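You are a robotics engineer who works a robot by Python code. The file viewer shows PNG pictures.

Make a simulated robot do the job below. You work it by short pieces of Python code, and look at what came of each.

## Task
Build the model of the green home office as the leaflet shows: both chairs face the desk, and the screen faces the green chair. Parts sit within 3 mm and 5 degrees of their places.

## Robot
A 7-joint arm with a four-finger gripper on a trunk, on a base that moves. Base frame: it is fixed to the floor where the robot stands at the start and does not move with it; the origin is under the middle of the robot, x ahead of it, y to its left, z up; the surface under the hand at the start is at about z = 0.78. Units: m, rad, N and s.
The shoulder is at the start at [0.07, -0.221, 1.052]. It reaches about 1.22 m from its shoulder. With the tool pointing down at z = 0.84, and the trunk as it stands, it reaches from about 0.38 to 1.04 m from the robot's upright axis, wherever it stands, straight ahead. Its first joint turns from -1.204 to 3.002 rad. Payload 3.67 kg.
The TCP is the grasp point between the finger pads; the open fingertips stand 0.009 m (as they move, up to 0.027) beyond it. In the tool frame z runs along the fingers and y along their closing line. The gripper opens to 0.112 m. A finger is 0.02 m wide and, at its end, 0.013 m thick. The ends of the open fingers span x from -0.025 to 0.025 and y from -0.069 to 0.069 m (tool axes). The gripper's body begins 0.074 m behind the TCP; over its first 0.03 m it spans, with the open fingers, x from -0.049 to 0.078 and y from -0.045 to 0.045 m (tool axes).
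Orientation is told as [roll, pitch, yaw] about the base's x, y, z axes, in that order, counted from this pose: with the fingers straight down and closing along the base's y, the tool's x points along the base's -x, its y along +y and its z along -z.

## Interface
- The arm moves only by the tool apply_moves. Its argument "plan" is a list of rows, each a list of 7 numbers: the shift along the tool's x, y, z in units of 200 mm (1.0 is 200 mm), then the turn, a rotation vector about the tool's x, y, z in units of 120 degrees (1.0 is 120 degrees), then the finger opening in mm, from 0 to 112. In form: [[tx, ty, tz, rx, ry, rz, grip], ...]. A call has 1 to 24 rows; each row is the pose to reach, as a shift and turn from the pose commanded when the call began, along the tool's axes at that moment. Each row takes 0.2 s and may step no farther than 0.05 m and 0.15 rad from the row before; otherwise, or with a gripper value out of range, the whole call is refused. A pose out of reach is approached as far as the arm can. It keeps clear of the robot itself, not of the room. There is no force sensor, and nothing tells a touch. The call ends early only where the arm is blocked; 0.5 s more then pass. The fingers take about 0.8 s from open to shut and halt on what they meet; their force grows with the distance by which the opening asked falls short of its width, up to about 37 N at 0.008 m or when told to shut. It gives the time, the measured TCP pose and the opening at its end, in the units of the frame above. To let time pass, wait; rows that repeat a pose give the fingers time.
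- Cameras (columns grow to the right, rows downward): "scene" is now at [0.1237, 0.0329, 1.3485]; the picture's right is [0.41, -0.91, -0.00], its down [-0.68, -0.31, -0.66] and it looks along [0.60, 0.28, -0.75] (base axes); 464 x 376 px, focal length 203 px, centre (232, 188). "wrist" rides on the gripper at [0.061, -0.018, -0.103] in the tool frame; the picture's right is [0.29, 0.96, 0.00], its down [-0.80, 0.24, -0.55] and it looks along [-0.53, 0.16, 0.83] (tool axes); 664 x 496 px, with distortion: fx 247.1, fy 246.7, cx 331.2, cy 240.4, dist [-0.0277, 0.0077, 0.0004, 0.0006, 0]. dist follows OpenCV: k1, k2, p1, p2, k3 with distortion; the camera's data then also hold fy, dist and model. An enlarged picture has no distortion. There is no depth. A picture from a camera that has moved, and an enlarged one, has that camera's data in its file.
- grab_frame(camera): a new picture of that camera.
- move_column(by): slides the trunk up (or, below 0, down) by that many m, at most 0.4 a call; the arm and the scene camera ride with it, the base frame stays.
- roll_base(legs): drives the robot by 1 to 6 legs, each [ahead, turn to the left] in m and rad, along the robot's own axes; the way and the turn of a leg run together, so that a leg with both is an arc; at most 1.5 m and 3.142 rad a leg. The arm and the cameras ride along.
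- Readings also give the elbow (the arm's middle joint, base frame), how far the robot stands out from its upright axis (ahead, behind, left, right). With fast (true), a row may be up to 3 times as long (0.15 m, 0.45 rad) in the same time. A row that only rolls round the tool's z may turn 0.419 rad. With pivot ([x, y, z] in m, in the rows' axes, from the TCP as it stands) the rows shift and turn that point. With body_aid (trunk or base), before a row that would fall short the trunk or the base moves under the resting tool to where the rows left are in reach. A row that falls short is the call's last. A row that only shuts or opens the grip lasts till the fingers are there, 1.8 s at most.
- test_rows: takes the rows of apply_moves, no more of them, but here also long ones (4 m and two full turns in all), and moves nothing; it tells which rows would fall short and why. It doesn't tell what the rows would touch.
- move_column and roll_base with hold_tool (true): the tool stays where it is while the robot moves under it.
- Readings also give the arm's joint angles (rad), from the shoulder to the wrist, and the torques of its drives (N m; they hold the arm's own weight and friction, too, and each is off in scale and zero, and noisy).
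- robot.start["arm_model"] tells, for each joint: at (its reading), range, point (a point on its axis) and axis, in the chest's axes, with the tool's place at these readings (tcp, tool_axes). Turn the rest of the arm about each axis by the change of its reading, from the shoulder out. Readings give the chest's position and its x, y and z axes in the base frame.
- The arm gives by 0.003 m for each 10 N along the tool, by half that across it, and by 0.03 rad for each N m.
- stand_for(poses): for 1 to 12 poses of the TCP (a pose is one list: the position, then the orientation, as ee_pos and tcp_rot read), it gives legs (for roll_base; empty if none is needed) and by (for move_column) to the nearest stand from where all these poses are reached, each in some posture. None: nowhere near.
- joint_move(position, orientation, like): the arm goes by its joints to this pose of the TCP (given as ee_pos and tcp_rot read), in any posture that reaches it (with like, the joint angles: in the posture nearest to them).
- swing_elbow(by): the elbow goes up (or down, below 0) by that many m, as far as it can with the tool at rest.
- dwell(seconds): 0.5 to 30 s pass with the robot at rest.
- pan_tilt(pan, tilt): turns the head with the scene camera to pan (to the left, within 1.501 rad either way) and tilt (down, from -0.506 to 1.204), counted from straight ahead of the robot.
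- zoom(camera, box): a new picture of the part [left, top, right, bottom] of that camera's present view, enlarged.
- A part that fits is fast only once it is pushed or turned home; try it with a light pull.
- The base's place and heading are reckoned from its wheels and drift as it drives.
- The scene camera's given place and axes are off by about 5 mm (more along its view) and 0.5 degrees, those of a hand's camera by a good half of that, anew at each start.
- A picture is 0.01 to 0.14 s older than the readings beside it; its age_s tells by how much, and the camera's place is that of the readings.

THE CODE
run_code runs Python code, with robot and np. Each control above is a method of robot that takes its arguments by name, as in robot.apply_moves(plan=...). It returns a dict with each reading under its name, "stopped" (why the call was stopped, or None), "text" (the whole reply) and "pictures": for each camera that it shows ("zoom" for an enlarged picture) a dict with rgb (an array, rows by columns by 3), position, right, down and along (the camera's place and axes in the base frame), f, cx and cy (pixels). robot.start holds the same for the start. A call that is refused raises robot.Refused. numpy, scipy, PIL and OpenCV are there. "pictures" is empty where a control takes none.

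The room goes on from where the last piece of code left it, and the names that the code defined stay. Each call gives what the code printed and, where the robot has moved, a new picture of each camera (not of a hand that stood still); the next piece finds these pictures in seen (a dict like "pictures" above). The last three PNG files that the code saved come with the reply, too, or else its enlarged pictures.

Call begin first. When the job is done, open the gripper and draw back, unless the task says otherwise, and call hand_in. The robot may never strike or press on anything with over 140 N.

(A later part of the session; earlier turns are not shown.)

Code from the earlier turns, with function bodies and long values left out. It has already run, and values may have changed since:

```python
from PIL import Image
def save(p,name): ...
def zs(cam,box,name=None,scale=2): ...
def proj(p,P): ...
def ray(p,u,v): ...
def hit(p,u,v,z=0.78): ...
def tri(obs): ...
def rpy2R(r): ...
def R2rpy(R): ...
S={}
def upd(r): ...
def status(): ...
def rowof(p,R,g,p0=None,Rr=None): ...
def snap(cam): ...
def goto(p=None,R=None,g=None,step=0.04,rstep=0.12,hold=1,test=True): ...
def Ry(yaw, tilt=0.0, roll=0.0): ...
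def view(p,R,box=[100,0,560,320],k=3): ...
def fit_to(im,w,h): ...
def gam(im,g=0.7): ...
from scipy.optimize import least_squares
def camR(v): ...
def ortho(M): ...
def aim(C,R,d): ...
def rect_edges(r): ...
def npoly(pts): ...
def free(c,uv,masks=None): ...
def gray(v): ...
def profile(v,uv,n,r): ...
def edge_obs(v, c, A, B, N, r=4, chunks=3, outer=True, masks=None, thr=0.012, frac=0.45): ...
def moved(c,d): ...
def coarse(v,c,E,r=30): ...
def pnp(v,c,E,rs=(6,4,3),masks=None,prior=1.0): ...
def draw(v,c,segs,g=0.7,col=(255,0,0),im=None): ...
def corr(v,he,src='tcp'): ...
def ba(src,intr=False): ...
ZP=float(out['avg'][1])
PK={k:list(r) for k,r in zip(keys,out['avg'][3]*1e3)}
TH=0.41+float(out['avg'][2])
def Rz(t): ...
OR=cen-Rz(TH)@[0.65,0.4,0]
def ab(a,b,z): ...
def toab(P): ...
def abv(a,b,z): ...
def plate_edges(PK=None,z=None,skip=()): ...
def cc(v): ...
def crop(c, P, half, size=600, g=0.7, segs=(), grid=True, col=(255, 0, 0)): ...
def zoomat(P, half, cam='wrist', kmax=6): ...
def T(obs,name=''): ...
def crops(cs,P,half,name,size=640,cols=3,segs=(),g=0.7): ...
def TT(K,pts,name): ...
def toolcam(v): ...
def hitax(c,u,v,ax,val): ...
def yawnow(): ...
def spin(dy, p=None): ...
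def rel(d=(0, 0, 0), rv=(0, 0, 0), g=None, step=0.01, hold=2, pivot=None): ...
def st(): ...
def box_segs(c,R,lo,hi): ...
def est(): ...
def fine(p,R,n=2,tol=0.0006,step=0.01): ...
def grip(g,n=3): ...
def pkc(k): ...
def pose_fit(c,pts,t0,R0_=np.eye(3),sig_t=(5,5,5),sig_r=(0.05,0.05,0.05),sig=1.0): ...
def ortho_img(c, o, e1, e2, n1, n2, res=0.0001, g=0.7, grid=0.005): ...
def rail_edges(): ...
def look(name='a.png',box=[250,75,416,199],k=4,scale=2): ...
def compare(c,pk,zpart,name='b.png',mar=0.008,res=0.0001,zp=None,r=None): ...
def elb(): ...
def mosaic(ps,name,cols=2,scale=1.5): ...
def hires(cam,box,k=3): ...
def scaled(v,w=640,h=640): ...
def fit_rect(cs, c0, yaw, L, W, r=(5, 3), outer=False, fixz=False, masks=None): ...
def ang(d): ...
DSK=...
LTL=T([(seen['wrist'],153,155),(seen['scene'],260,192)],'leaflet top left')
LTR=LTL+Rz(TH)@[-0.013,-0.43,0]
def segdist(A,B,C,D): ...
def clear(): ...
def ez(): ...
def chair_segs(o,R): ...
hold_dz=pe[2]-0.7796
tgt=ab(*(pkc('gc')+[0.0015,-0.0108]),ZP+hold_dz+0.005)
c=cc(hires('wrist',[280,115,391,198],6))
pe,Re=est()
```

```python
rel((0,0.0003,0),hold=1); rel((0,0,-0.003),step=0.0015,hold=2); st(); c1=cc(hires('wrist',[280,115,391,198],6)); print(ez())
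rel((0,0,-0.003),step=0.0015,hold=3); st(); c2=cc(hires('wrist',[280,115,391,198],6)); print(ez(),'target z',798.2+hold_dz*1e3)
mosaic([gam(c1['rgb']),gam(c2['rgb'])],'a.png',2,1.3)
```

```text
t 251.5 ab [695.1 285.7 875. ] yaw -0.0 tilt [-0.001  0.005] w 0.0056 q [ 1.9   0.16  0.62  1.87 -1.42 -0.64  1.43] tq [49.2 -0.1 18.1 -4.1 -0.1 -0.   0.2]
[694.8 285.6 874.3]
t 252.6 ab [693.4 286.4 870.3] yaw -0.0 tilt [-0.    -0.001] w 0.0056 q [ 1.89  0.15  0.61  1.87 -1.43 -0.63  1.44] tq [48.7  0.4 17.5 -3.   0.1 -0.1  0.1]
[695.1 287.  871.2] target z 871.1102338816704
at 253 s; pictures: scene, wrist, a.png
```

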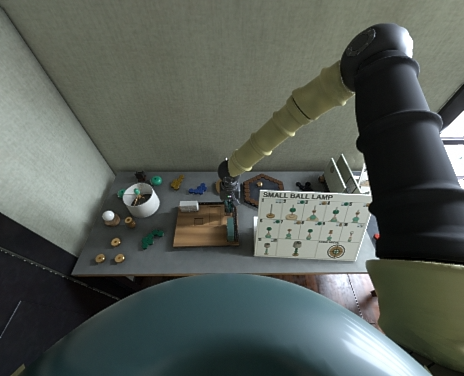

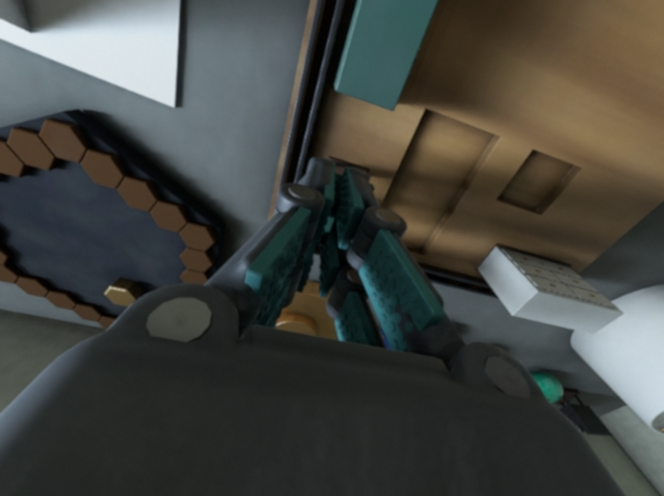

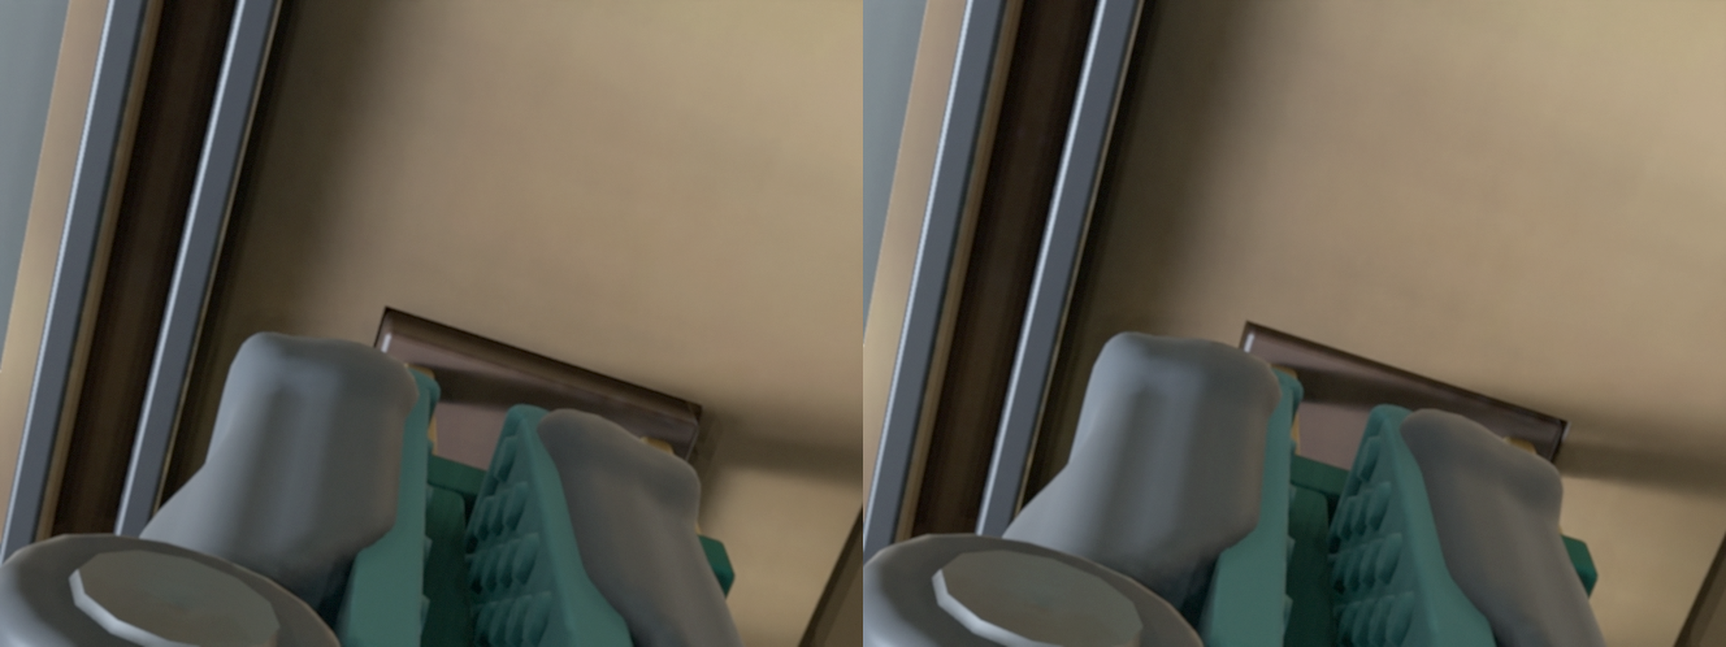

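```python
rel((0,0,-0.0015),step=0.002,hold=2); st(); print(ez()); rel((0,0,0.001),step=0.002,hold=1)
grip(22); rel((0,0,0.05),step=0.015,hold=0); goto(ab(0.68,0.33,0.99),g=90,hold=3); st(); print(clear())
c=cc(hires('wrist',[220,60,442,226],3))
Image.fromarray(draw(c,c,chair_segs(ab(0.6928,0.2858,0.7981+0.068),Rz(TH)))).save('a.png')
def over_right(p,yaw):
    y0=yawnow(); goto(np.r_[S['p'][:2],max(S['p'][2],1.17)]); goto(ab(0.6,-0.1,1.18),Ry((y0+yaw)/2)); print(elb()); goto(np.r_[p[:2],1.15],Ry(yaw)); print(elb()); st()
cK=DSK[:3].copy(); cK[2]=0.8376; psi=DSK[3]-TH; RK=Rz(DSK[3])
over_right(cK,psi)
```

```text
t 253.3 ab [694.3 285.2 870.2] yaw -0.0 tilt [-0.    -0.001] w 0.0056 q [ 1.89  0.15  0.61  1.87 -1.43 -0.63  1.44] tq [48.6 -1.6 16.6 -2.9  0.1 -0.   0.1]
[694.2 285.4 870.4]
t 257.5 ab [680.1 329.1 990.5] yaw 0.11 tilt [0.003 0.001] w 0.0901 q [ 2.05  0.16  0.74  1.95 -1.28 -0.75  1.42] tq [46.1  2.4 19.  -4.4  0.  -0.1  0.2]
('elbow', array([0.594, 0.006, 1.553]), 'forearm-leaflet', np.float64(0.217), 'hand-leaflet', np.float64(0.153))
[ 0.232 -0.409  1.482]
[ 0.104 -0.436  1.297]
t 265.5 ab [ 542.8 -658.6 1147.5] yaw 95.62 tilt [ 0.004 -0.   ] w 0.0901 q [ 2.54  1.7   0.86  1.44 -1.76 -1.79 -1.96] tq [ 18.7 -66.8  28.    0.6   0.1   0.2  -0.1]
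at 266 s; pictures: scene, wrist, a.png
```

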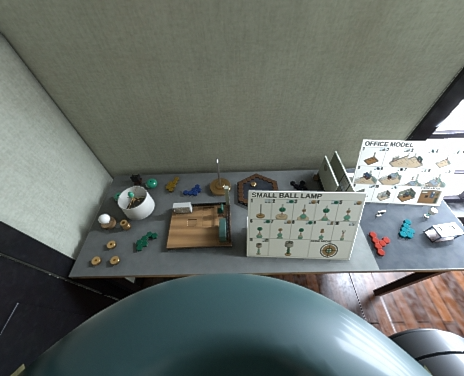

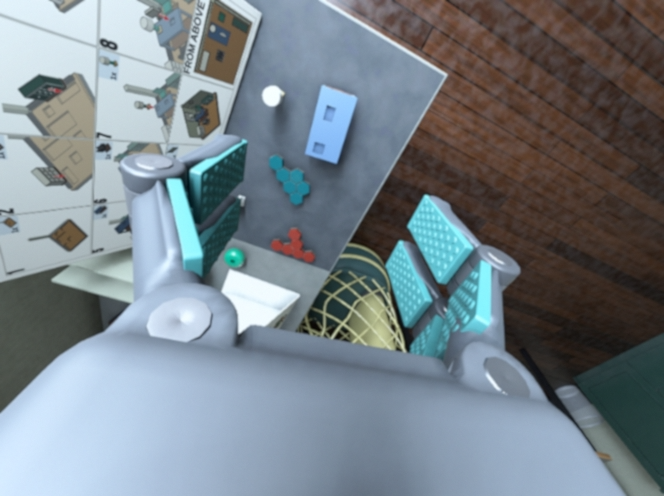

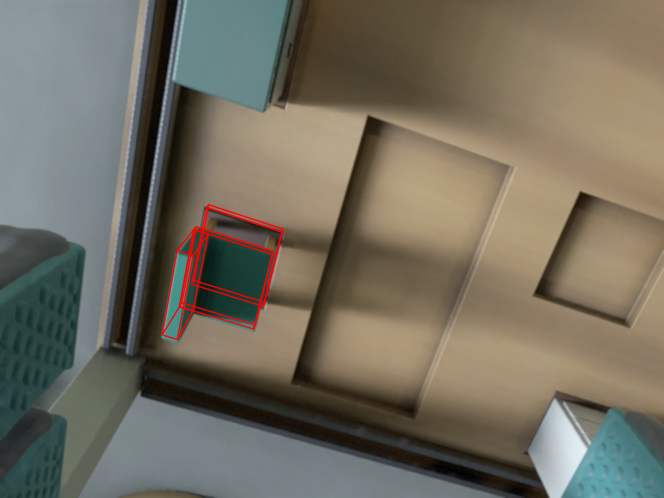

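```python
print(S['r']['text']); print({k:v for k,v in seen['scene'].items() if k!='rgb'})
w=cc(hires('wrist',[220,50,442,216],3)); Image.fromarray(draw(w,w,box_segs(cK,RK,(-.05,-.027,-.058),(.05,.027,0)))).save('a.png')
```

```text
time: 265.5
ee_pos: [0.7675, -0.3853, 1.1475]
tcp_rot: [-0.004, 0.0, 2.086]
gripper_width: 0.0901
joint angles: [2.543, 1.702, 0.859, 1.435, -1.759, -1.794, -1.957]
joint torques: [18.7, -66.79, 27.96, 0.55, 0.12, 0.23, -0.06]
elbow: [0.276, -0.3597, 1.2966]
joints allow a turn about the tool's z of: [5.061, -0.873]
trunk travel left (down, up): [-0.791, 0.049]
robot x, y, heading: [-0.0621, 0.3061, 0.381]
stands out: [0.583, 0.28, 0.301, 1.031]
chest position: [-0.0415, 0.2481, 1.3465]
chest axes: [[0.9276, 0.3737, 0.0001], [-0.3733, 0.9267, 0.0426], [0.0158, -0.0395, 0.9991]]
head pan, tilt: [0.002, 0.899]
{'position': array([0.0824, 0.2846, 1.6387]), 'right': array([ 0.3743, -0.9263, -0.0426]), 'down': array([-0.7358, -0.2687, -0.6216]), 'along': array([ 0.5643,  0.2639, -0.7822]), 'f': 203.1, 'cx': 232.0, 'cy': 188.0, 'age_s': 0.087}
at 266 s; pictures: a.png
```

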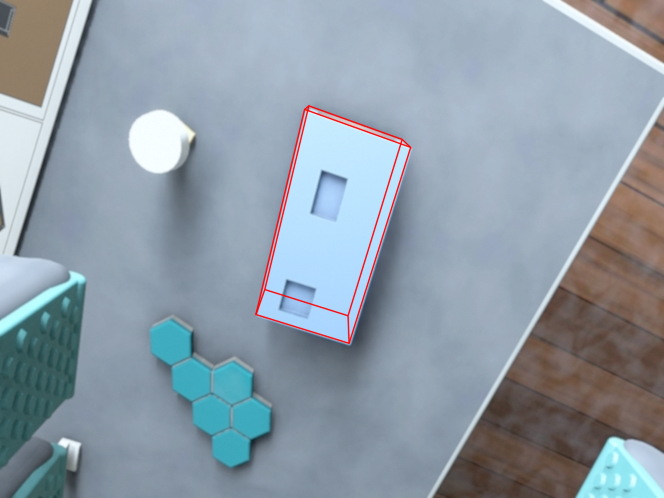

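```python
def lean():
    r=S['r']; z=np.array(r['chest axes'][2]); return 'lean(a,b)',(Rz(TH).T@z)[:2].round(4),'chest',(toab(np.array(r['chest position']))).round(4)
for b in (-0.62,-0.58,-0.52,-0.45):
    goto(ab(0.53,b,1.15),step=0.012,hold=3); print(b,lean(),S['r']['joint torques'][:2],elb())
```

```text
-0.62 ('lean(a,b)', array([-0.0011, -0.0399]), 'chest', array([0.0616, 0.2512, 1.3442])) [17.21, -64.87] [ 0.088 -0.434  1.269]
-0.58 ('lean(a,b)', array([-0.001 , -0.0362]), 'chest', array([0.0615, 0.2574, 1.3447])) [16.1, -62.85] [ 0.083 -0.43   1.26 ]
-0.52 ('lean(a,b)', array([-0.0007, -0.0252]), 'chest', array([0.062 , 0.2711, 1.3439])) [15.68, -58.05] [ 0.071 -0.432  1.258]
-0.45 ('lean(a,b)', array([-0.0003, -0.0113]), 'chest', array([0.0617, 0.2892, 1.3418])) [15.15, -53.96] [ 0.062 -0.429  1.251]
at 275 s; pictures: scene, wrist
```

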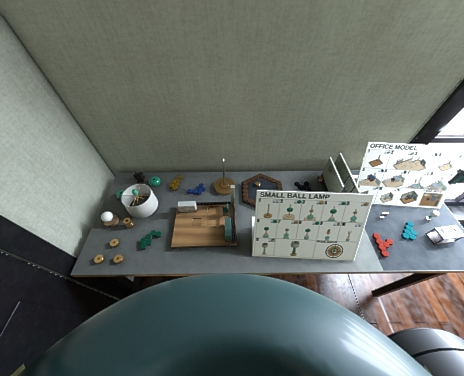

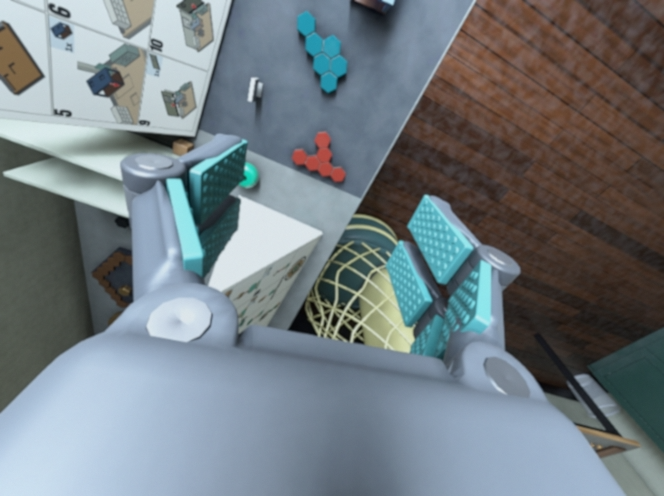

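```python
goto(ab(0.53,-0.3,1.2),Ry(0.8)); goto(ab(0.55,-0.05,1.2),Ry(0)); st(); print(lean(),elb())
upd(robot.swing_elbow(by=0.4)); st(); print(lean(),elb(),S['r']['stands out'])
```

```text
t 280.4 ab [ 548.4  -53.9 1196.5] yaw 0.05 tilt [-0.003  0.01 ] w 0.0901 q [ 2.44  1.29  0.8   2.35 -1.36 -1.48  0.92] tq [ 24.5 -37.2  23.4  -4.    0.1  -0.1   0.1]
('lean(a,b)', array([-0.0001, -0.0007]), 'chest', array([0.0618, 0.305 , 1.3444])) [ 0.234 -0.416  1.457]
t 284.3 ab [ 548.6  -52.5 1197.6] yaw 0.05 tilt [-0.001  0.01 ] w 0.0901 q [ 2.88  0.24 -0.18  2.35 -0.36 -0.52  0.04] tq [ 27.1 -15.9   5.2  -7.9  -0.   -0.2   0.2]
('lean(a,b)', array([0.0003, 0.0005]), 'chest', array([0.0627, 0.3069, 1.343 ])) [ 0.284 -0.052  1.821] [0.558, 0.28, 0.3, 0.423]
at 284 s; pictures: scene, wrist
```

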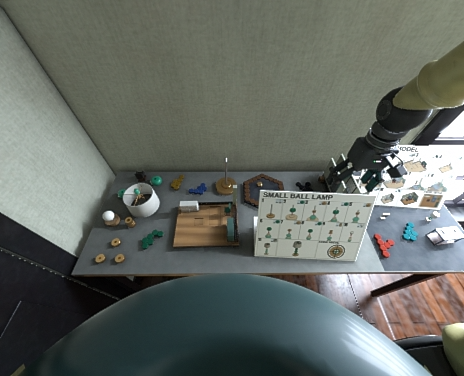

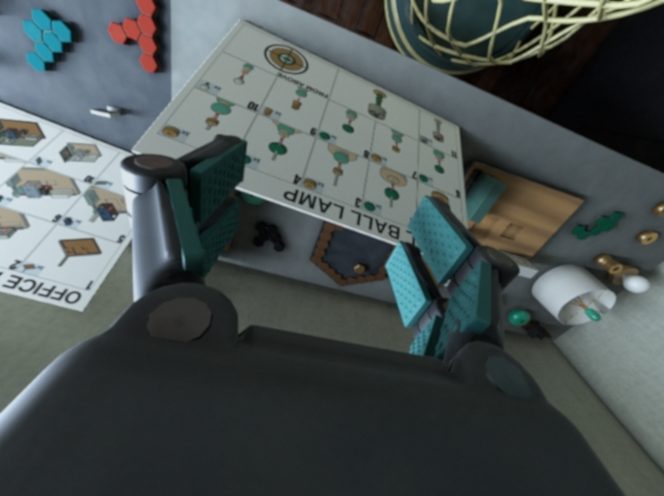

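```python
r=upd(robot.roll_base(legs=[[0,-1.535],[0.305,0],[0,1.57]])); print(r['robot x, y, heading'],lean(),r['stopped']); st()
goto(ab(0.62,0.1,1.2),Ry(0),g=112); print(clear()); goto(ab(0.64,0.42,1.15)); print(clear()); goto(ab(0.64,0.42,1.0),hold=3); st(); print(clear(),lean())
upd(robot.pan_tilt(pan=0.4,tilt=0.9))
v=hires('wrist',[100,0,560,320],3); c=cc(v)
Image.fromarray(draw(c,c,[(e[2],e[3]) for e in plate_edges()+rail_edges()])).save('a.png')
```

```text
[0.0774, 0.0309, 0.44] ('lean(a,b)', array([-0.0005, -0.0007]), 'chest', array([0.0784, 0.0035, 1.3439])) None
t 293.9 ab [ 583.9 -327.1 1196.1] yaw 3.38 tilt [0.005 0.01 ] w 0.0901 q [ 2.88  0.23 -0.18  2.36 -0.36 -0.52  0.04] tq [ 26.6 -17.6   5.   -7.8   0.1  -0.    0.1]
('elbow', array([ 0.382, -0.093,  1.792]), 'forearm-leaflet', np.float64(0.365), 'hand-leaflet', np.float64(0.143))
('elbow', array([ 0.612, -0.039,  1.521]), 'forearm-leaflet', np.float64(0.368), 'hand-leaflet', np.float64(0.251))
t 305.1 ab [640.2 420.1 997.9] yaw 0.28 tilt [-0.002  0.003] w 0.1121 q [ 1.81 -0.33  1.08  1.41 -1.21 -1.07  1.6 ] tq [45.2  8.9 23.5 -5.8  0.1 -0.1  0.2]
('elbow', array([ 0.624, -0.008,  1.44 ]), 'forearm-leaflet', np.float64(0.25), 'hand-leaflet', np.float64(0.236)) ('lean(a,b)', array([0.0002, 0.    ]), 'chest', array([0.0794, 0.0045, 1.3411]))
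at 306 s; pictures: scene, wrist, a.png
```

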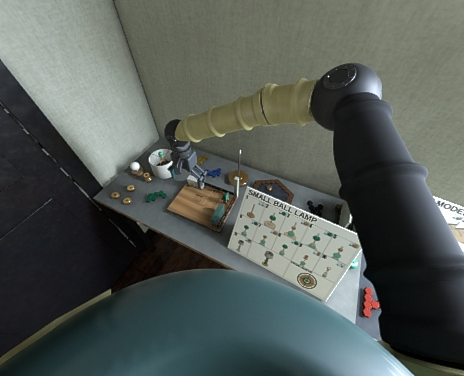

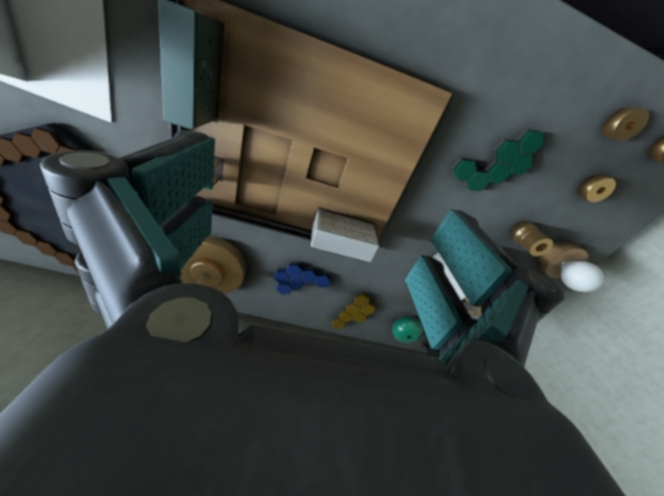

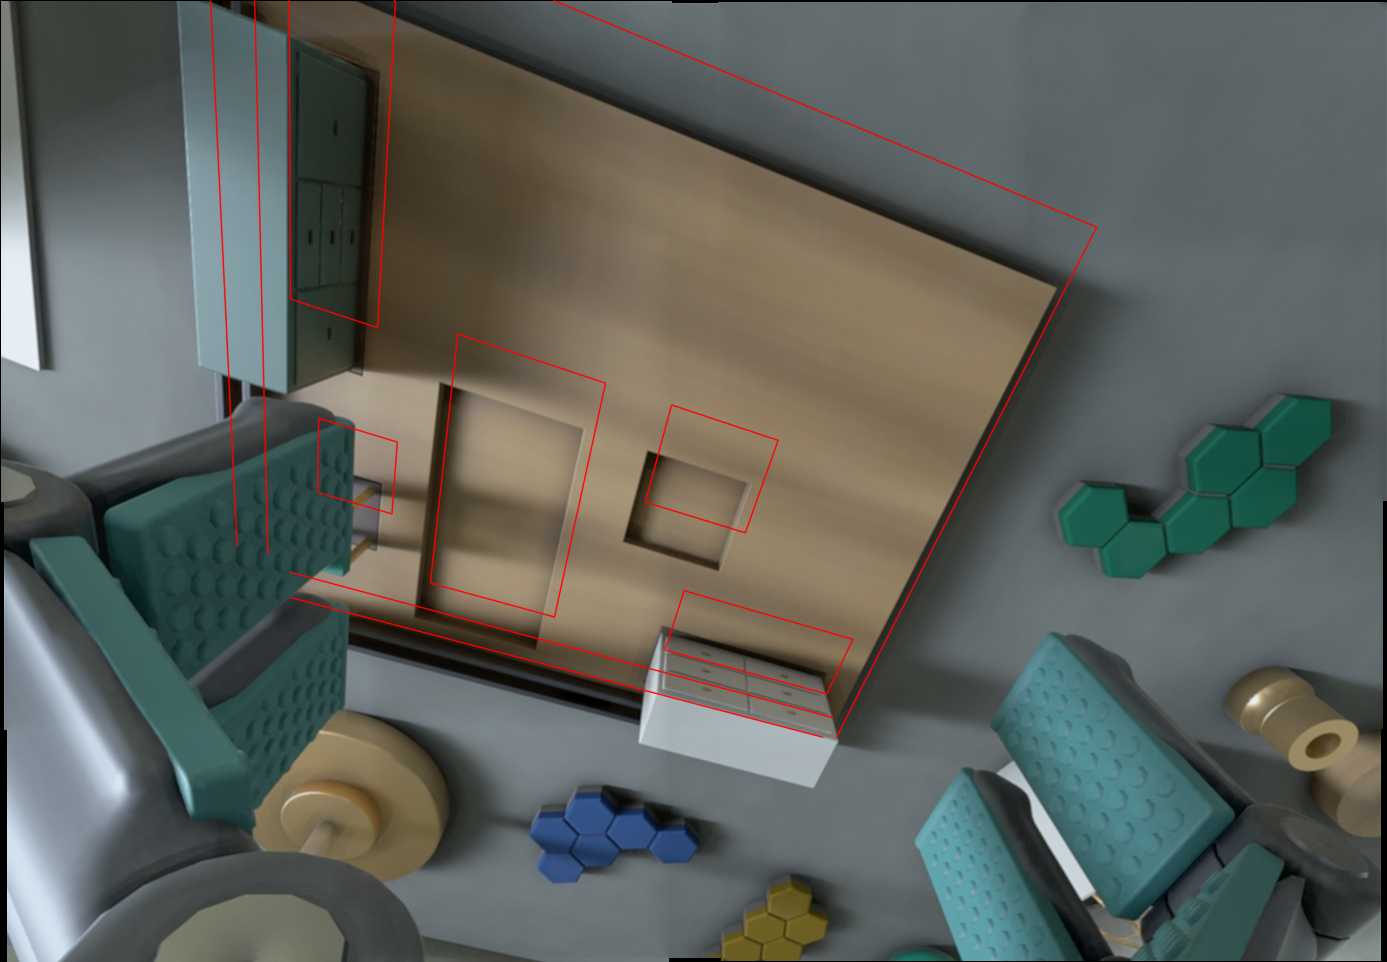

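```python
LTL_ab=toab(LTL); LTR_ab=np.array([0.60,-0.24,1.055]); DSK_ab=toab(cK); DSK_yaw=DSK[3]-TH
RV_frame=(OR.copy(),TH)
def setframe(o,t):
    global OR,TH,LTL,LTR
    OR=np.array([o[0],o[1],0.]); TH=float(t); LTL=ab(*LTL_ab); LTR=ab(*LTR_ab)
def corner(k,n):
    r=PK[k]; return np.array([r[0] if n[0]=='n' else r[1],r[2] if n[1]=='r' else r[3]])/1e3
def reg_points(c,pts):
    A=np.array([corner(*k.split('_')) if isinstance(k,str) else k for k,_ in pts]); B=np.array([hit(c,*uv,ZP)[:2] for _,uv in pts])
    a=A-A.mean(0); b=B-B.mean(0); t=np.arctan2((a[:,0]*b[:,1]-a[:,1]*b[:,0]).sum(),(a*b).sum()); o=B.mean(0)-Rz(t)[:2,:2]@A.mean(0)
    print('dyaw',t-TH,'res',np.round((A@Rz(t)[:2,:2].T+o-B)*1e3,1).ravel()); setframe(o,t)
def reg_edges(cs,edgefun,rs=(6,4,3),masks=None):
    for r in rs:
        E=edgefun(); O=[[(toab(A+t*(B-A)),u,n) for k,j,A,B,N in E for t,u,n in edge_obs(c,c,A,B,N,r,outer=(k!='pl'),masks=masks)] for c in cs]
        O=[tuple(np.array(z) for z in zip(*o)) for o in O]; ce=np.array([0.65,0.4,0]); c0=ab(*ce)
        def f(x):
            out=[]
            for i,(c,(P,U,N)) in enumerate(zip(cs,O)):
                d=x[3+6*i:9+6*i]; e=((proj(moved(c,d),(P-ce)@Rz(TH+x[2]).T+c0+[x[0],x[1],0])[0]-U)*N).sum(1)/0.6
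                out+=[np.sign(e)*np.sqrt(2*(np.sqrt(1+e*e)-1)),d[:3]/0.0005,d[3:]/0.0012]
            return np.concatenate(out)
        s=least_squares(f,np.zeros(3+6*len(cs)),x_scale=0.001); x=s.x
        setframe(c0+[x[0],x[1],0]-Rz(TH+x[2])@ce,TH+x[2]); print('shift',(x[:2]*1e3).round(2),'dyaw',x[2].round(4),'n',[len(o[0]) for o in O],'med',np.median(np.abs(s.fun)).round(2))
reg_points(c,[('de_nr',(440,382)),('de_nl',(584,429)),('de_fl',(537,649)),('de_fr',(415,616)),('bc_nr',(647,451)),('bc_nl',(750,484)),('bc_fl',(719,571)),('bc_fr',(623,541)),('pl_nl',(1057,288))])
W_=[c]
for a,b,yaw in [(0.63,0.41,1.57),(0.63,0.41,3.0)]:
    W_.append(cc(view(ab(a,b,1.0),Ry(yaw)))); st()
ef=lambda:plate_edges(skip=('dr','ca','gc'))
reg_edges(W_,ef)
mosaic([fit_to(draw(w,w,[(e[2],e[3]) for e in ef()+rail_edges()]),660,460) for w in W_],'a.png',3,1)
```

```text
dyaw -0.008174411490342315 res [-0.   0.1  0.2 -0.   0.3 -0.5  0.  -0.1 -0.4  0.  -0.2  0.4 -0.5  0.4
 -0.   0.1  0.6 -0.5]
t 309.9 ab [ 628.2  411.  1002. ] yaw 89.73 tilt [ 0.004 -0.002] w 0.1121 q [ 1.73 -0.26  1.18  1.44 -1.35 -1.17  0.08] tq [47.1  4.  25.8 -4.1  0.1 -0.1  0.2]
t 313.3 ab [631.2 410.8 998.9] yaw 171.79 tilt [-0.001 -0.004] w 0.1121 q [ 1.67 -0.24  1.23  1.43 -1.41 -1.23 -1.35] tq [47.2  2.1 27.1 -2.9  0.2 -0.1  0.2]
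shift [-0.38  0.46] dyaw -0.0022 n [29, 30, 29] med 0.44
shift [0.   0.03] dyaw 0.0002 n [29, 30, 29] med 0.47
shift [ 0.04 -0.07] dyaw -0.0 n [29, 30, 29] med 0.52
at 313 s; pictures: scene, wrist, a.png
```

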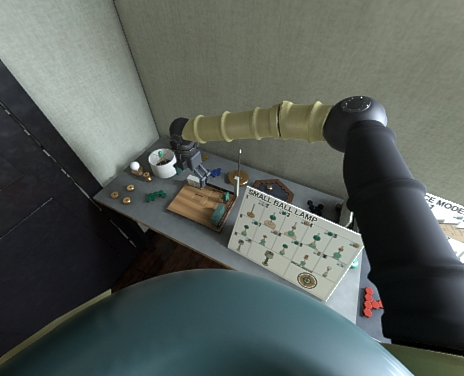

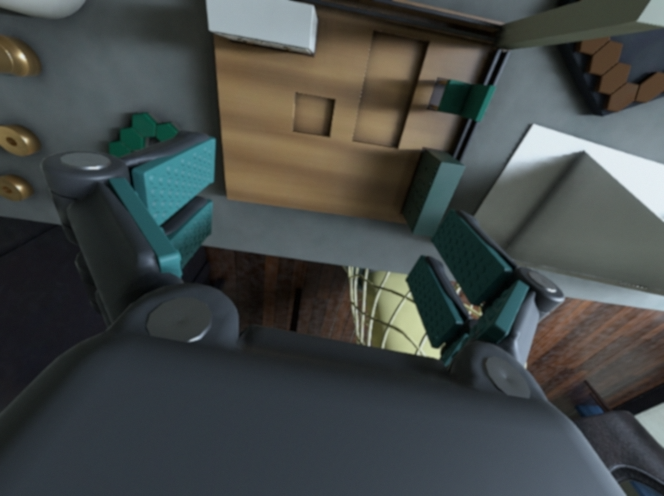

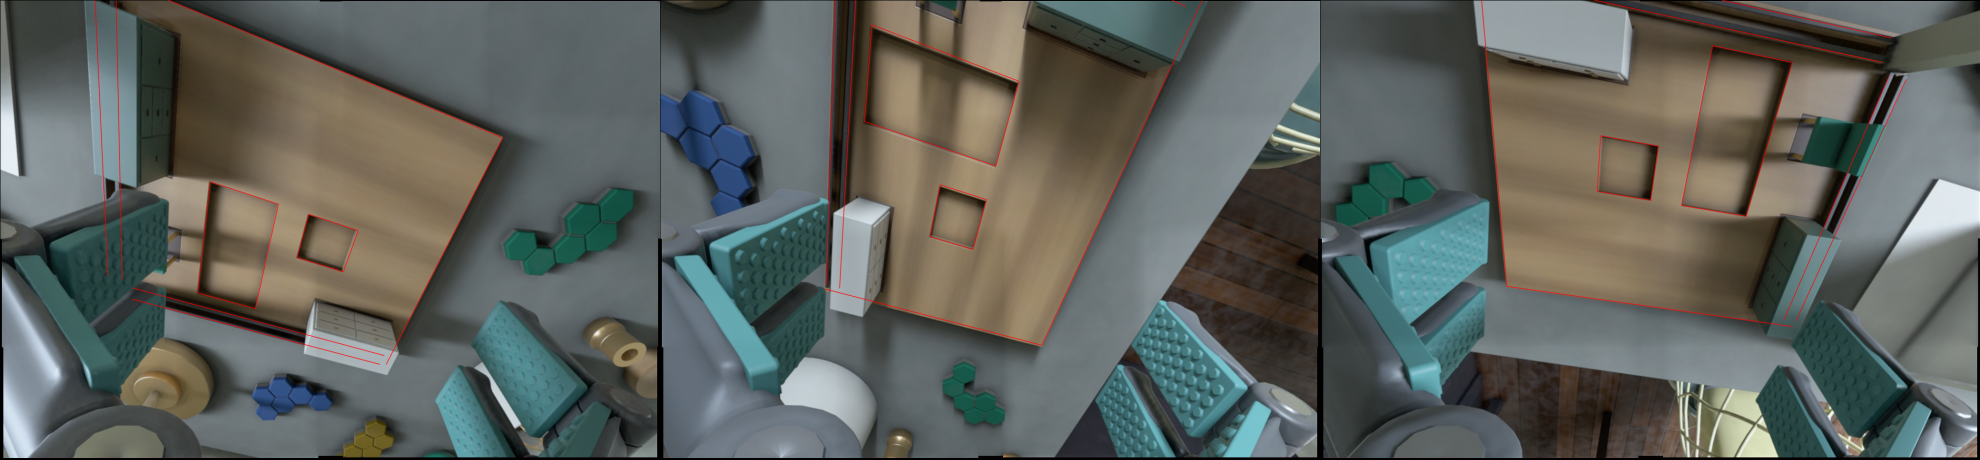

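```python
cK=ab(*DSK_ab); psi=DSK_yaw; RK=Rz(TH+psi)
goto(ab(0.63,0.40,1.17),Ry(psi),g=76); goto(ab(0.6,-0.1,1.18)); print(clear(),lean())
upd(robot.swing_elbow(by=0.2)); goto(np.r_[cK[:2],1.13]); print(clear(),lean()); st()
goto(cK+[0,0,0.11],hold=3); st(); print(clear(),lean())
c=cc(hires('wrist',[220,40,442,206],3)); Image.fromarray(draw(c,c,box_segs(cK,RK,(-.05,-.027,-.058),(.05,.027,0)))).resize((1000,746)).save('a.png')
```

```text
('elbow', array([ 0.492, -0.555,  1.524]), 'forearm-leaflet', np.float64(0.346), 'hand-leaflet', np.float64(0.124)) ('lean(a,b)', array([0.0002, 0.0006]), 'chest', array([0.064 , 0.0033, 1.3359]))
('elbow', array([ 0.254, -0.548,  1.722]), 'forearm-leaflet', np.float64(0.513), 'hand-leaflet', np.float64(0.426)) ('lean(a,b)', array([ 0.0002, -0.0003]), 'chest', array([0.0647, 0.0019, 1.3384]))
t 325.6 ab [ 544.4 -655.7 1128.8] yaw 95.81 tilt [ 0.001 -0.001] w 0.076 q [ 2.95  0.66 -0.68  2.02 -0.64 -0.63 -1.95] tq [ 22.4 -51.8  11.1  -8.1   0.   -0.    0.2]
t 328.3 ab [ 543.1 -652.7  950. ] yaw 95.81 tilt [ 0.001 -0.001] w 0.076 q [ 2.54  0.75 -0.58  1.97 -0.58 -0.3  -1.98] tq [ 28.5 -46.3   6.   -5.5   0.2  -0.1   0.1]
('elbow', array([ 0.384, -0.58 ,  1.621]), 'forearm-leaflet', np.float64(0.433), 'hand-leaflet', np.float64(0.417)) ('lean(a,b)', array([ 0.0002, -0.0004]), 'chest', array([0.0647, 0.0021, 1.3361]))
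at 328 s; pictures: scene, wrist, a.png
```

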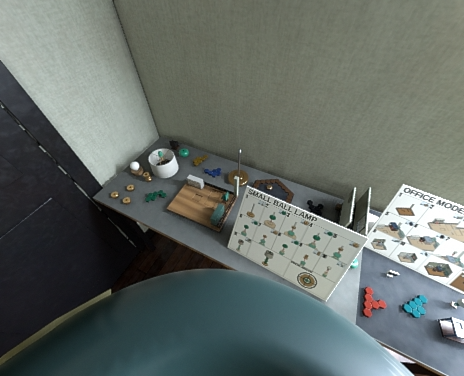

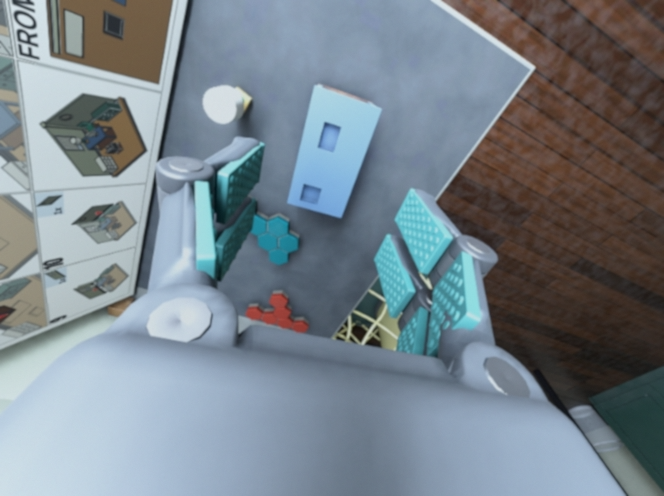

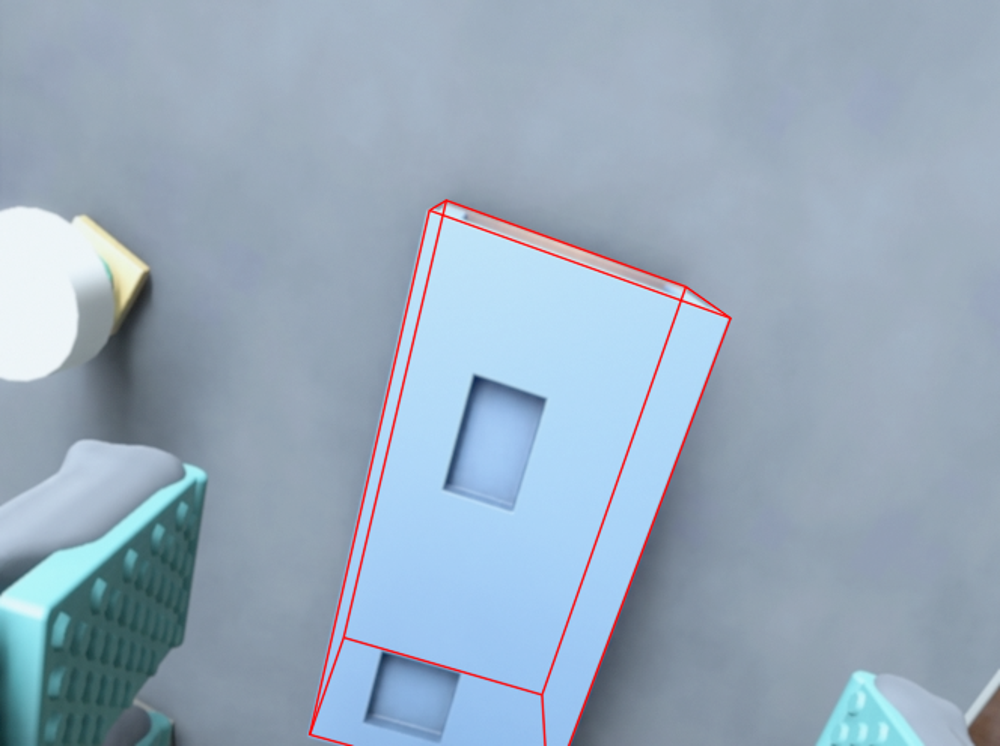

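```python
goto(cK+[0,0,0.045],hold=2,step=0.03); fine(cK+[0,0,0.012],Ry(psi),n=3); grip(58); grip(44); st()
pe,Re=est(); hold_dz=pe[2]-0.7796; print(hold_dz,(Re.T@(cK-pe)*1e3).round(1))
rel((0,0,0.02),step=0.007,hold=0); goto(S['p']+[0,0,0.06],step=0.03,hold=2); st()
c2=cc(hires('wrist',[240,60,450,300],4)); Image.fromarray(ortho_img(toolcam(c2),np.array([0,0,hold_dz-0.058]),[1,0,0],[0,1,0],(-0.058,0.058),(-0.034,0.034),res=0.00008,g=1)).save('a.png')
```

```text
fine err mm [ 0.6  0.  -0.1] rot [ 0.0002 -0.0024  0.0006]
t 334.2 ab [ 542.9 -653.9  850. ] yaw 95.35 tilt [-0.003  0.001] w 0.054 q [ 2.29  0.82 -0.45  1.88 -0.61 -0.2  -1.94] tq [ 31.9 -37.8   4.4  -4.5   0.1  -0.1   0.1]
0.0704207364927728 [ 0.2  0.4 12.4]
t 336.4 ab [ 544.2 -653.1  930.2] yaw 95.35 tilt [-0.003  0.001] w 0.054 q [ 2.49  0.76 -0.56  1.96 -0.55 -0.28 -2.  ] tq [ 29.4 -43.5   5.4  -5.5   0.1  -0.2   0.1]
at 336 s; pictures: scene, wrist, a.png
```

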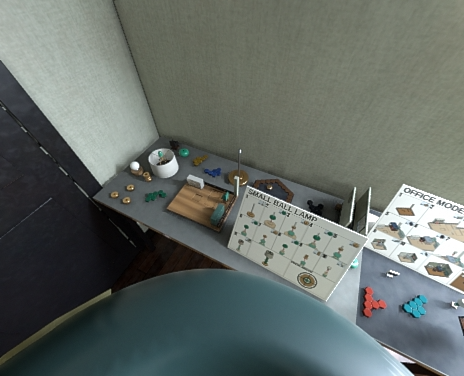

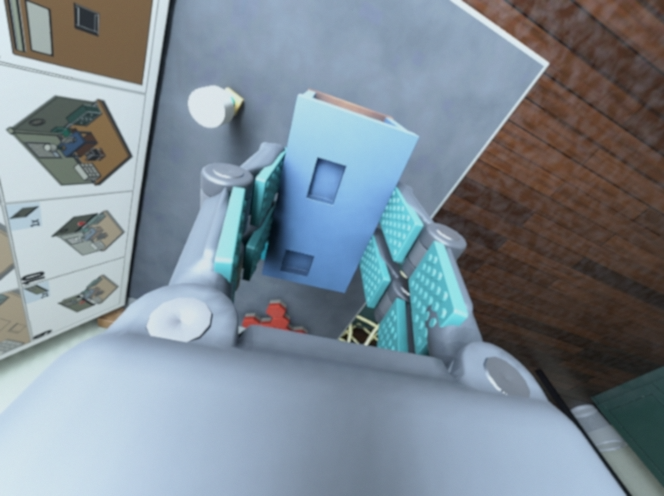

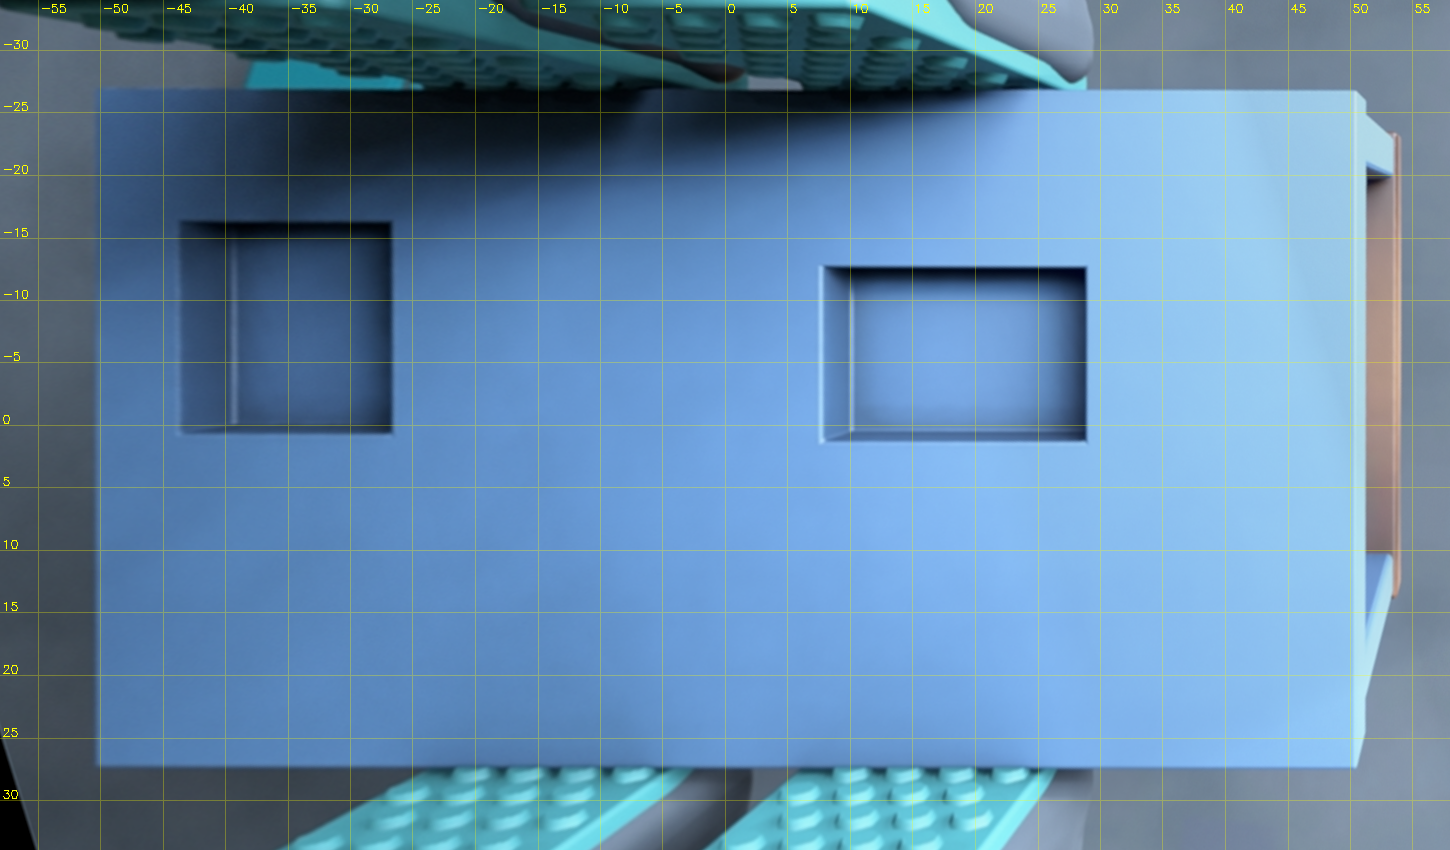

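```python
goto(ab(0.55,-0.6,1.20)); print(clear(),lean()); goto(ab(0.62,-0.1,1.21),Ry(0.8)); print(clear())
tgt=ab(*(pkc('de')+[0,-0.00025]),ZP+hold_dz+0.005)
goto(np.r_[tgt[:2],1.2],Ry(0)); print(clear()); st()
goto(np.r_[tgt[:2],1.0],Ry(0)); print(clear()); st()
upd(robot.swing_elbow(by=0.1)); print(clear()); st()
```

```text
('elbow', array([ 0.281, -0.436,  1.791]), 'forearm-leaflet', np.float64(0.518), 'hand-leaflet', np.float64(0.393)) ('lean(a,b)', array([ 0.0002, -0.0002]), 'chest', array([0.0644, 0.0024, 1.3377]))
('elbow', array([ 0.326, -0.096,  1.812]), 'forearm-leaflet', np.float64(0.375), 'hand-leaflet', np.float64(0.153))
('elbow', array([ 0.51 , -0.026,  1.655]), 'forearm-leaflet', np.float64(0.402), 'hand-leaflet', np.float64(0.227))
t 345.6 ab [ 683.5  357.4 1196.5] yaw -0.45 tilt [0.002 0.002] w 0.054 q [ 2.32 -0.3   0.89  1.46 -0.55 -1.    1.2 ] tq [ 42.5  26.8  13.7 -11.5   0.2  -0.2   0.1]
('elbow', array([ 0.596, -0.021,  1.503]), 'forearm-leaflet', np.float64(0.238), 'hand-leaflet', np.float64(0.182))
t 347.4 ab [683.9 358.3 998.3] yaw 0.07 tilt [0.004 0.002] w 0.054 q [ 1.96 -0.3   0.88  1.45 -0.96 -0.9   1.42] tq [46.9 13.7 19.1 -8.   0.2 -0.2  0.1]
('elbow', array([0.562, 0.014, 1.537]), 'forearm-leaflet', np.float64(0.243), 'hand-leaflet', np.float64(0.182))
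t 348.3 ab [ 682.7  358.8 1000.1] yaw 0.07 tilt [ 0.004 -0.   ] w 0.054 q [ 2.06 -0.39  0.76  1.44 -0.73 -0.8   1.3 ] tq [44.8 20.  14.8 -9.2  0.  -0.2  0.2]
at 348 s; pictures: scene, wrist
```

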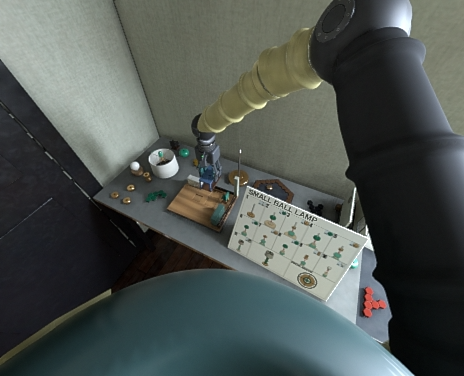

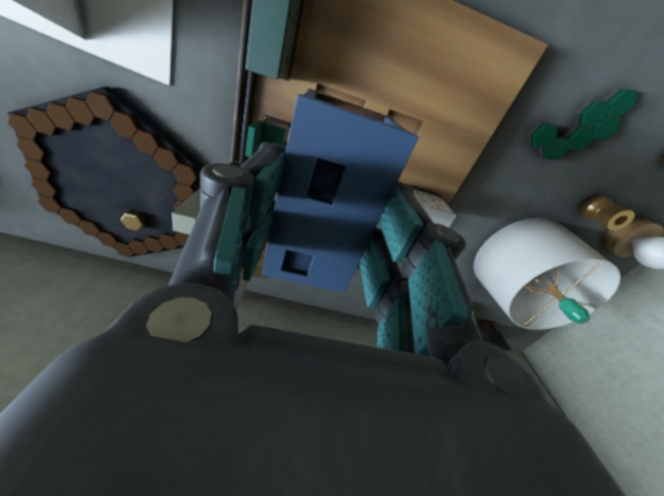

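```python
goto(tgt+[0,0,0.02],Ry(0),step=0.025,hold=2); fine(tgt,Ry(0),step=0.005,n=3); st(); print(clear())
c=look(box=[285,60,418,159],k=5,scale=2); pe,Re=est(); print(toab(pe))
compare(c,'de',pe[2]-hold_dz+0.0060,r=[634,640,329,384],res=0.00005,mar=0.006)
```

```text
fine err mm [-0.7  0.9  1.3] rot [-0.0037  0.0034  0.0035]
t 352.6 ab [682.5 357.6 880.4] yaw 0.18 tilt [0.003 0.004] w 0.054 q [ 1.72 -0.3   0.87  1.36 -1.19 -0.9   1.49] tq [48.2  4.6 21.5 -5.7  0.3 -0.2  0.1]
('elbow', array([ 0.623, -0.023,  1.392]), 'forearm-leaflet', np.float64(0.145), 'hand-leaflet', np.float64(0.181))
[0.68291301 0.35745844 0.88081407]
at 353 s; pictures: scene, wrist, a.png, b.png
```

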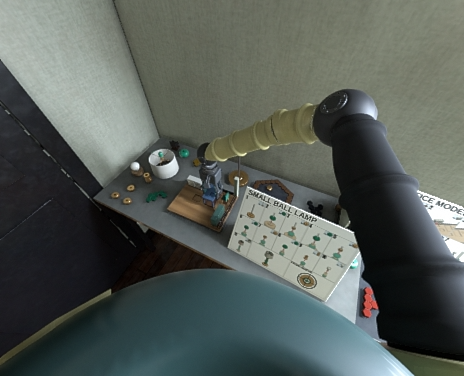

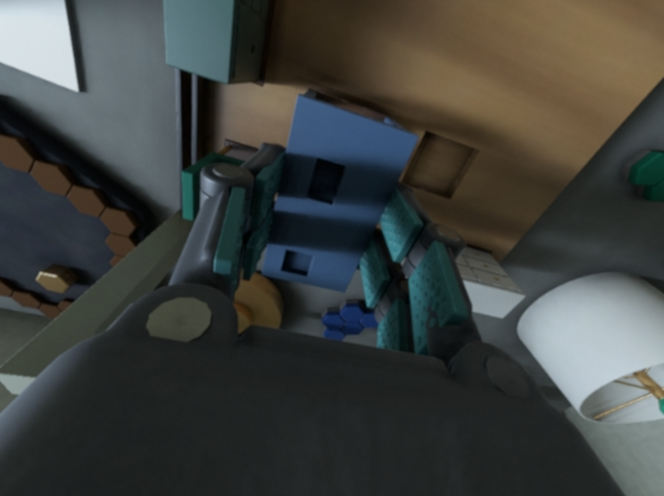

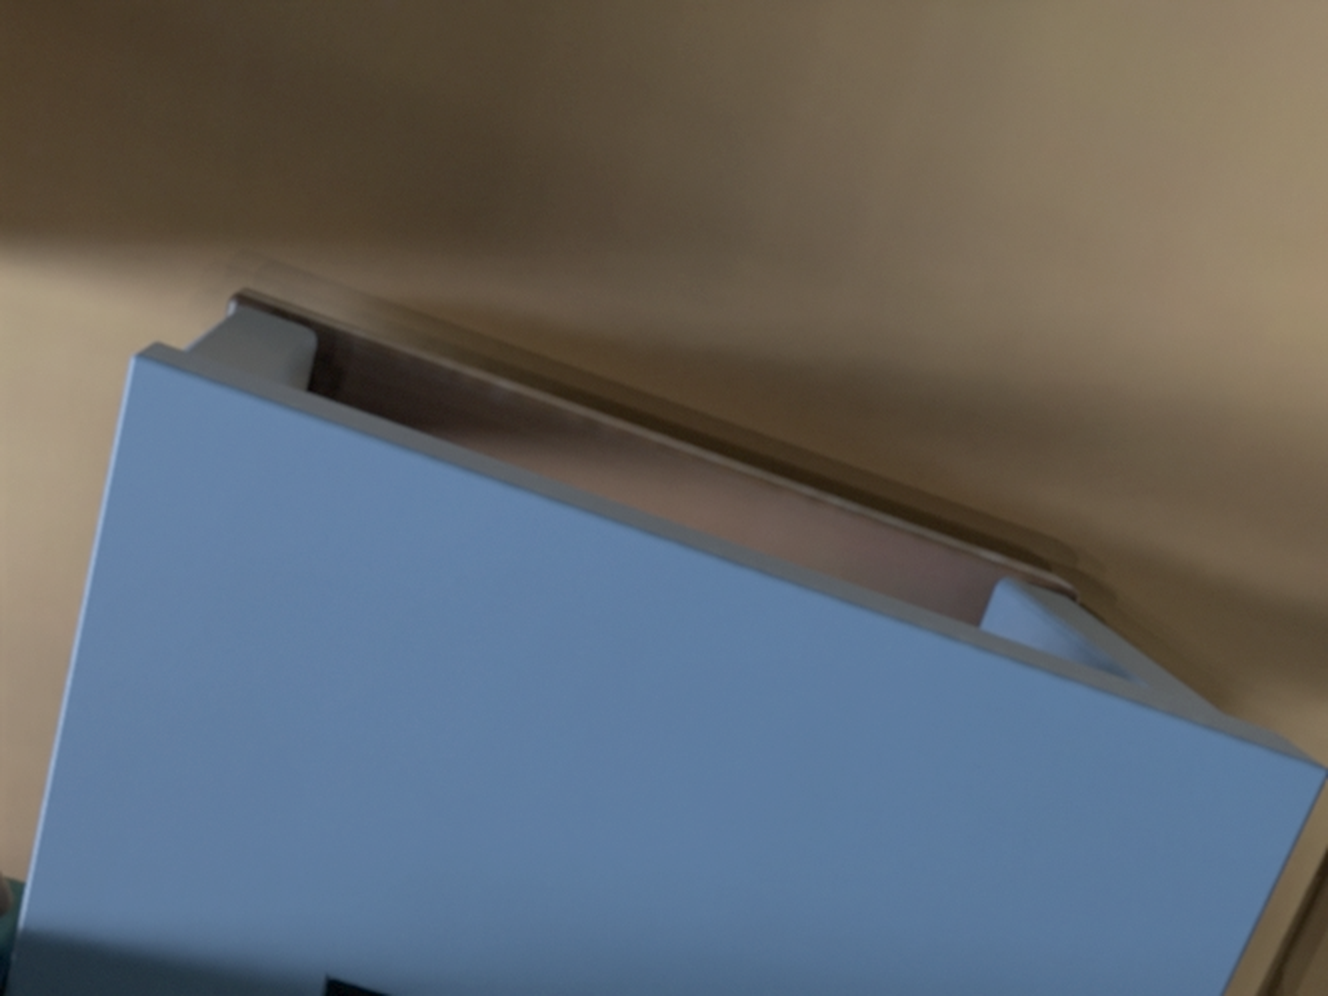

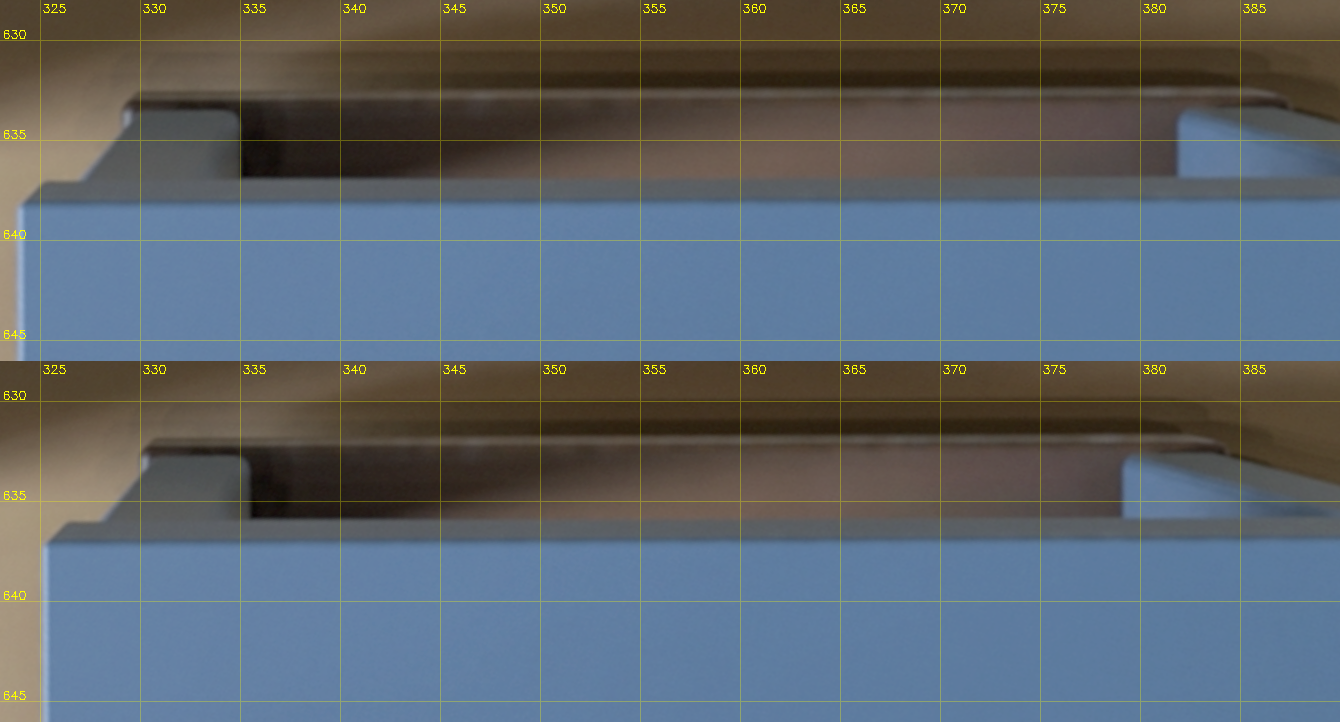

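```python
rel((0.0018,-0.0003,-0.003),(0.003,-0.003,-0.004),step=0.002,hold=3,pivot=[0,0,hold_dz]); st()
c=cc(hires('wrist',[285,60,418,159],5)); pe,Re=est(); print(toab(pe))
compare(c,'de',pe[2]-hold_dz+0.0060,r=[634,636,329,384],res=0.00005,mar=0.006)
```

```text
t 353.7 ab [684.9 354.8 876. ] yaw 0.12 tilt [-0.    -0.002] w 0.054 q [ 1.72 -0.3   0.86  1.36 -1.2  -0.89  1.5 ] tq [48.9  4.5 21.2 -5.3  0.2 -0.1  0.1]
[0.68470446 0.35541877 0.87636675]
at 354 s; pictures: scene, wrist, b.png
```

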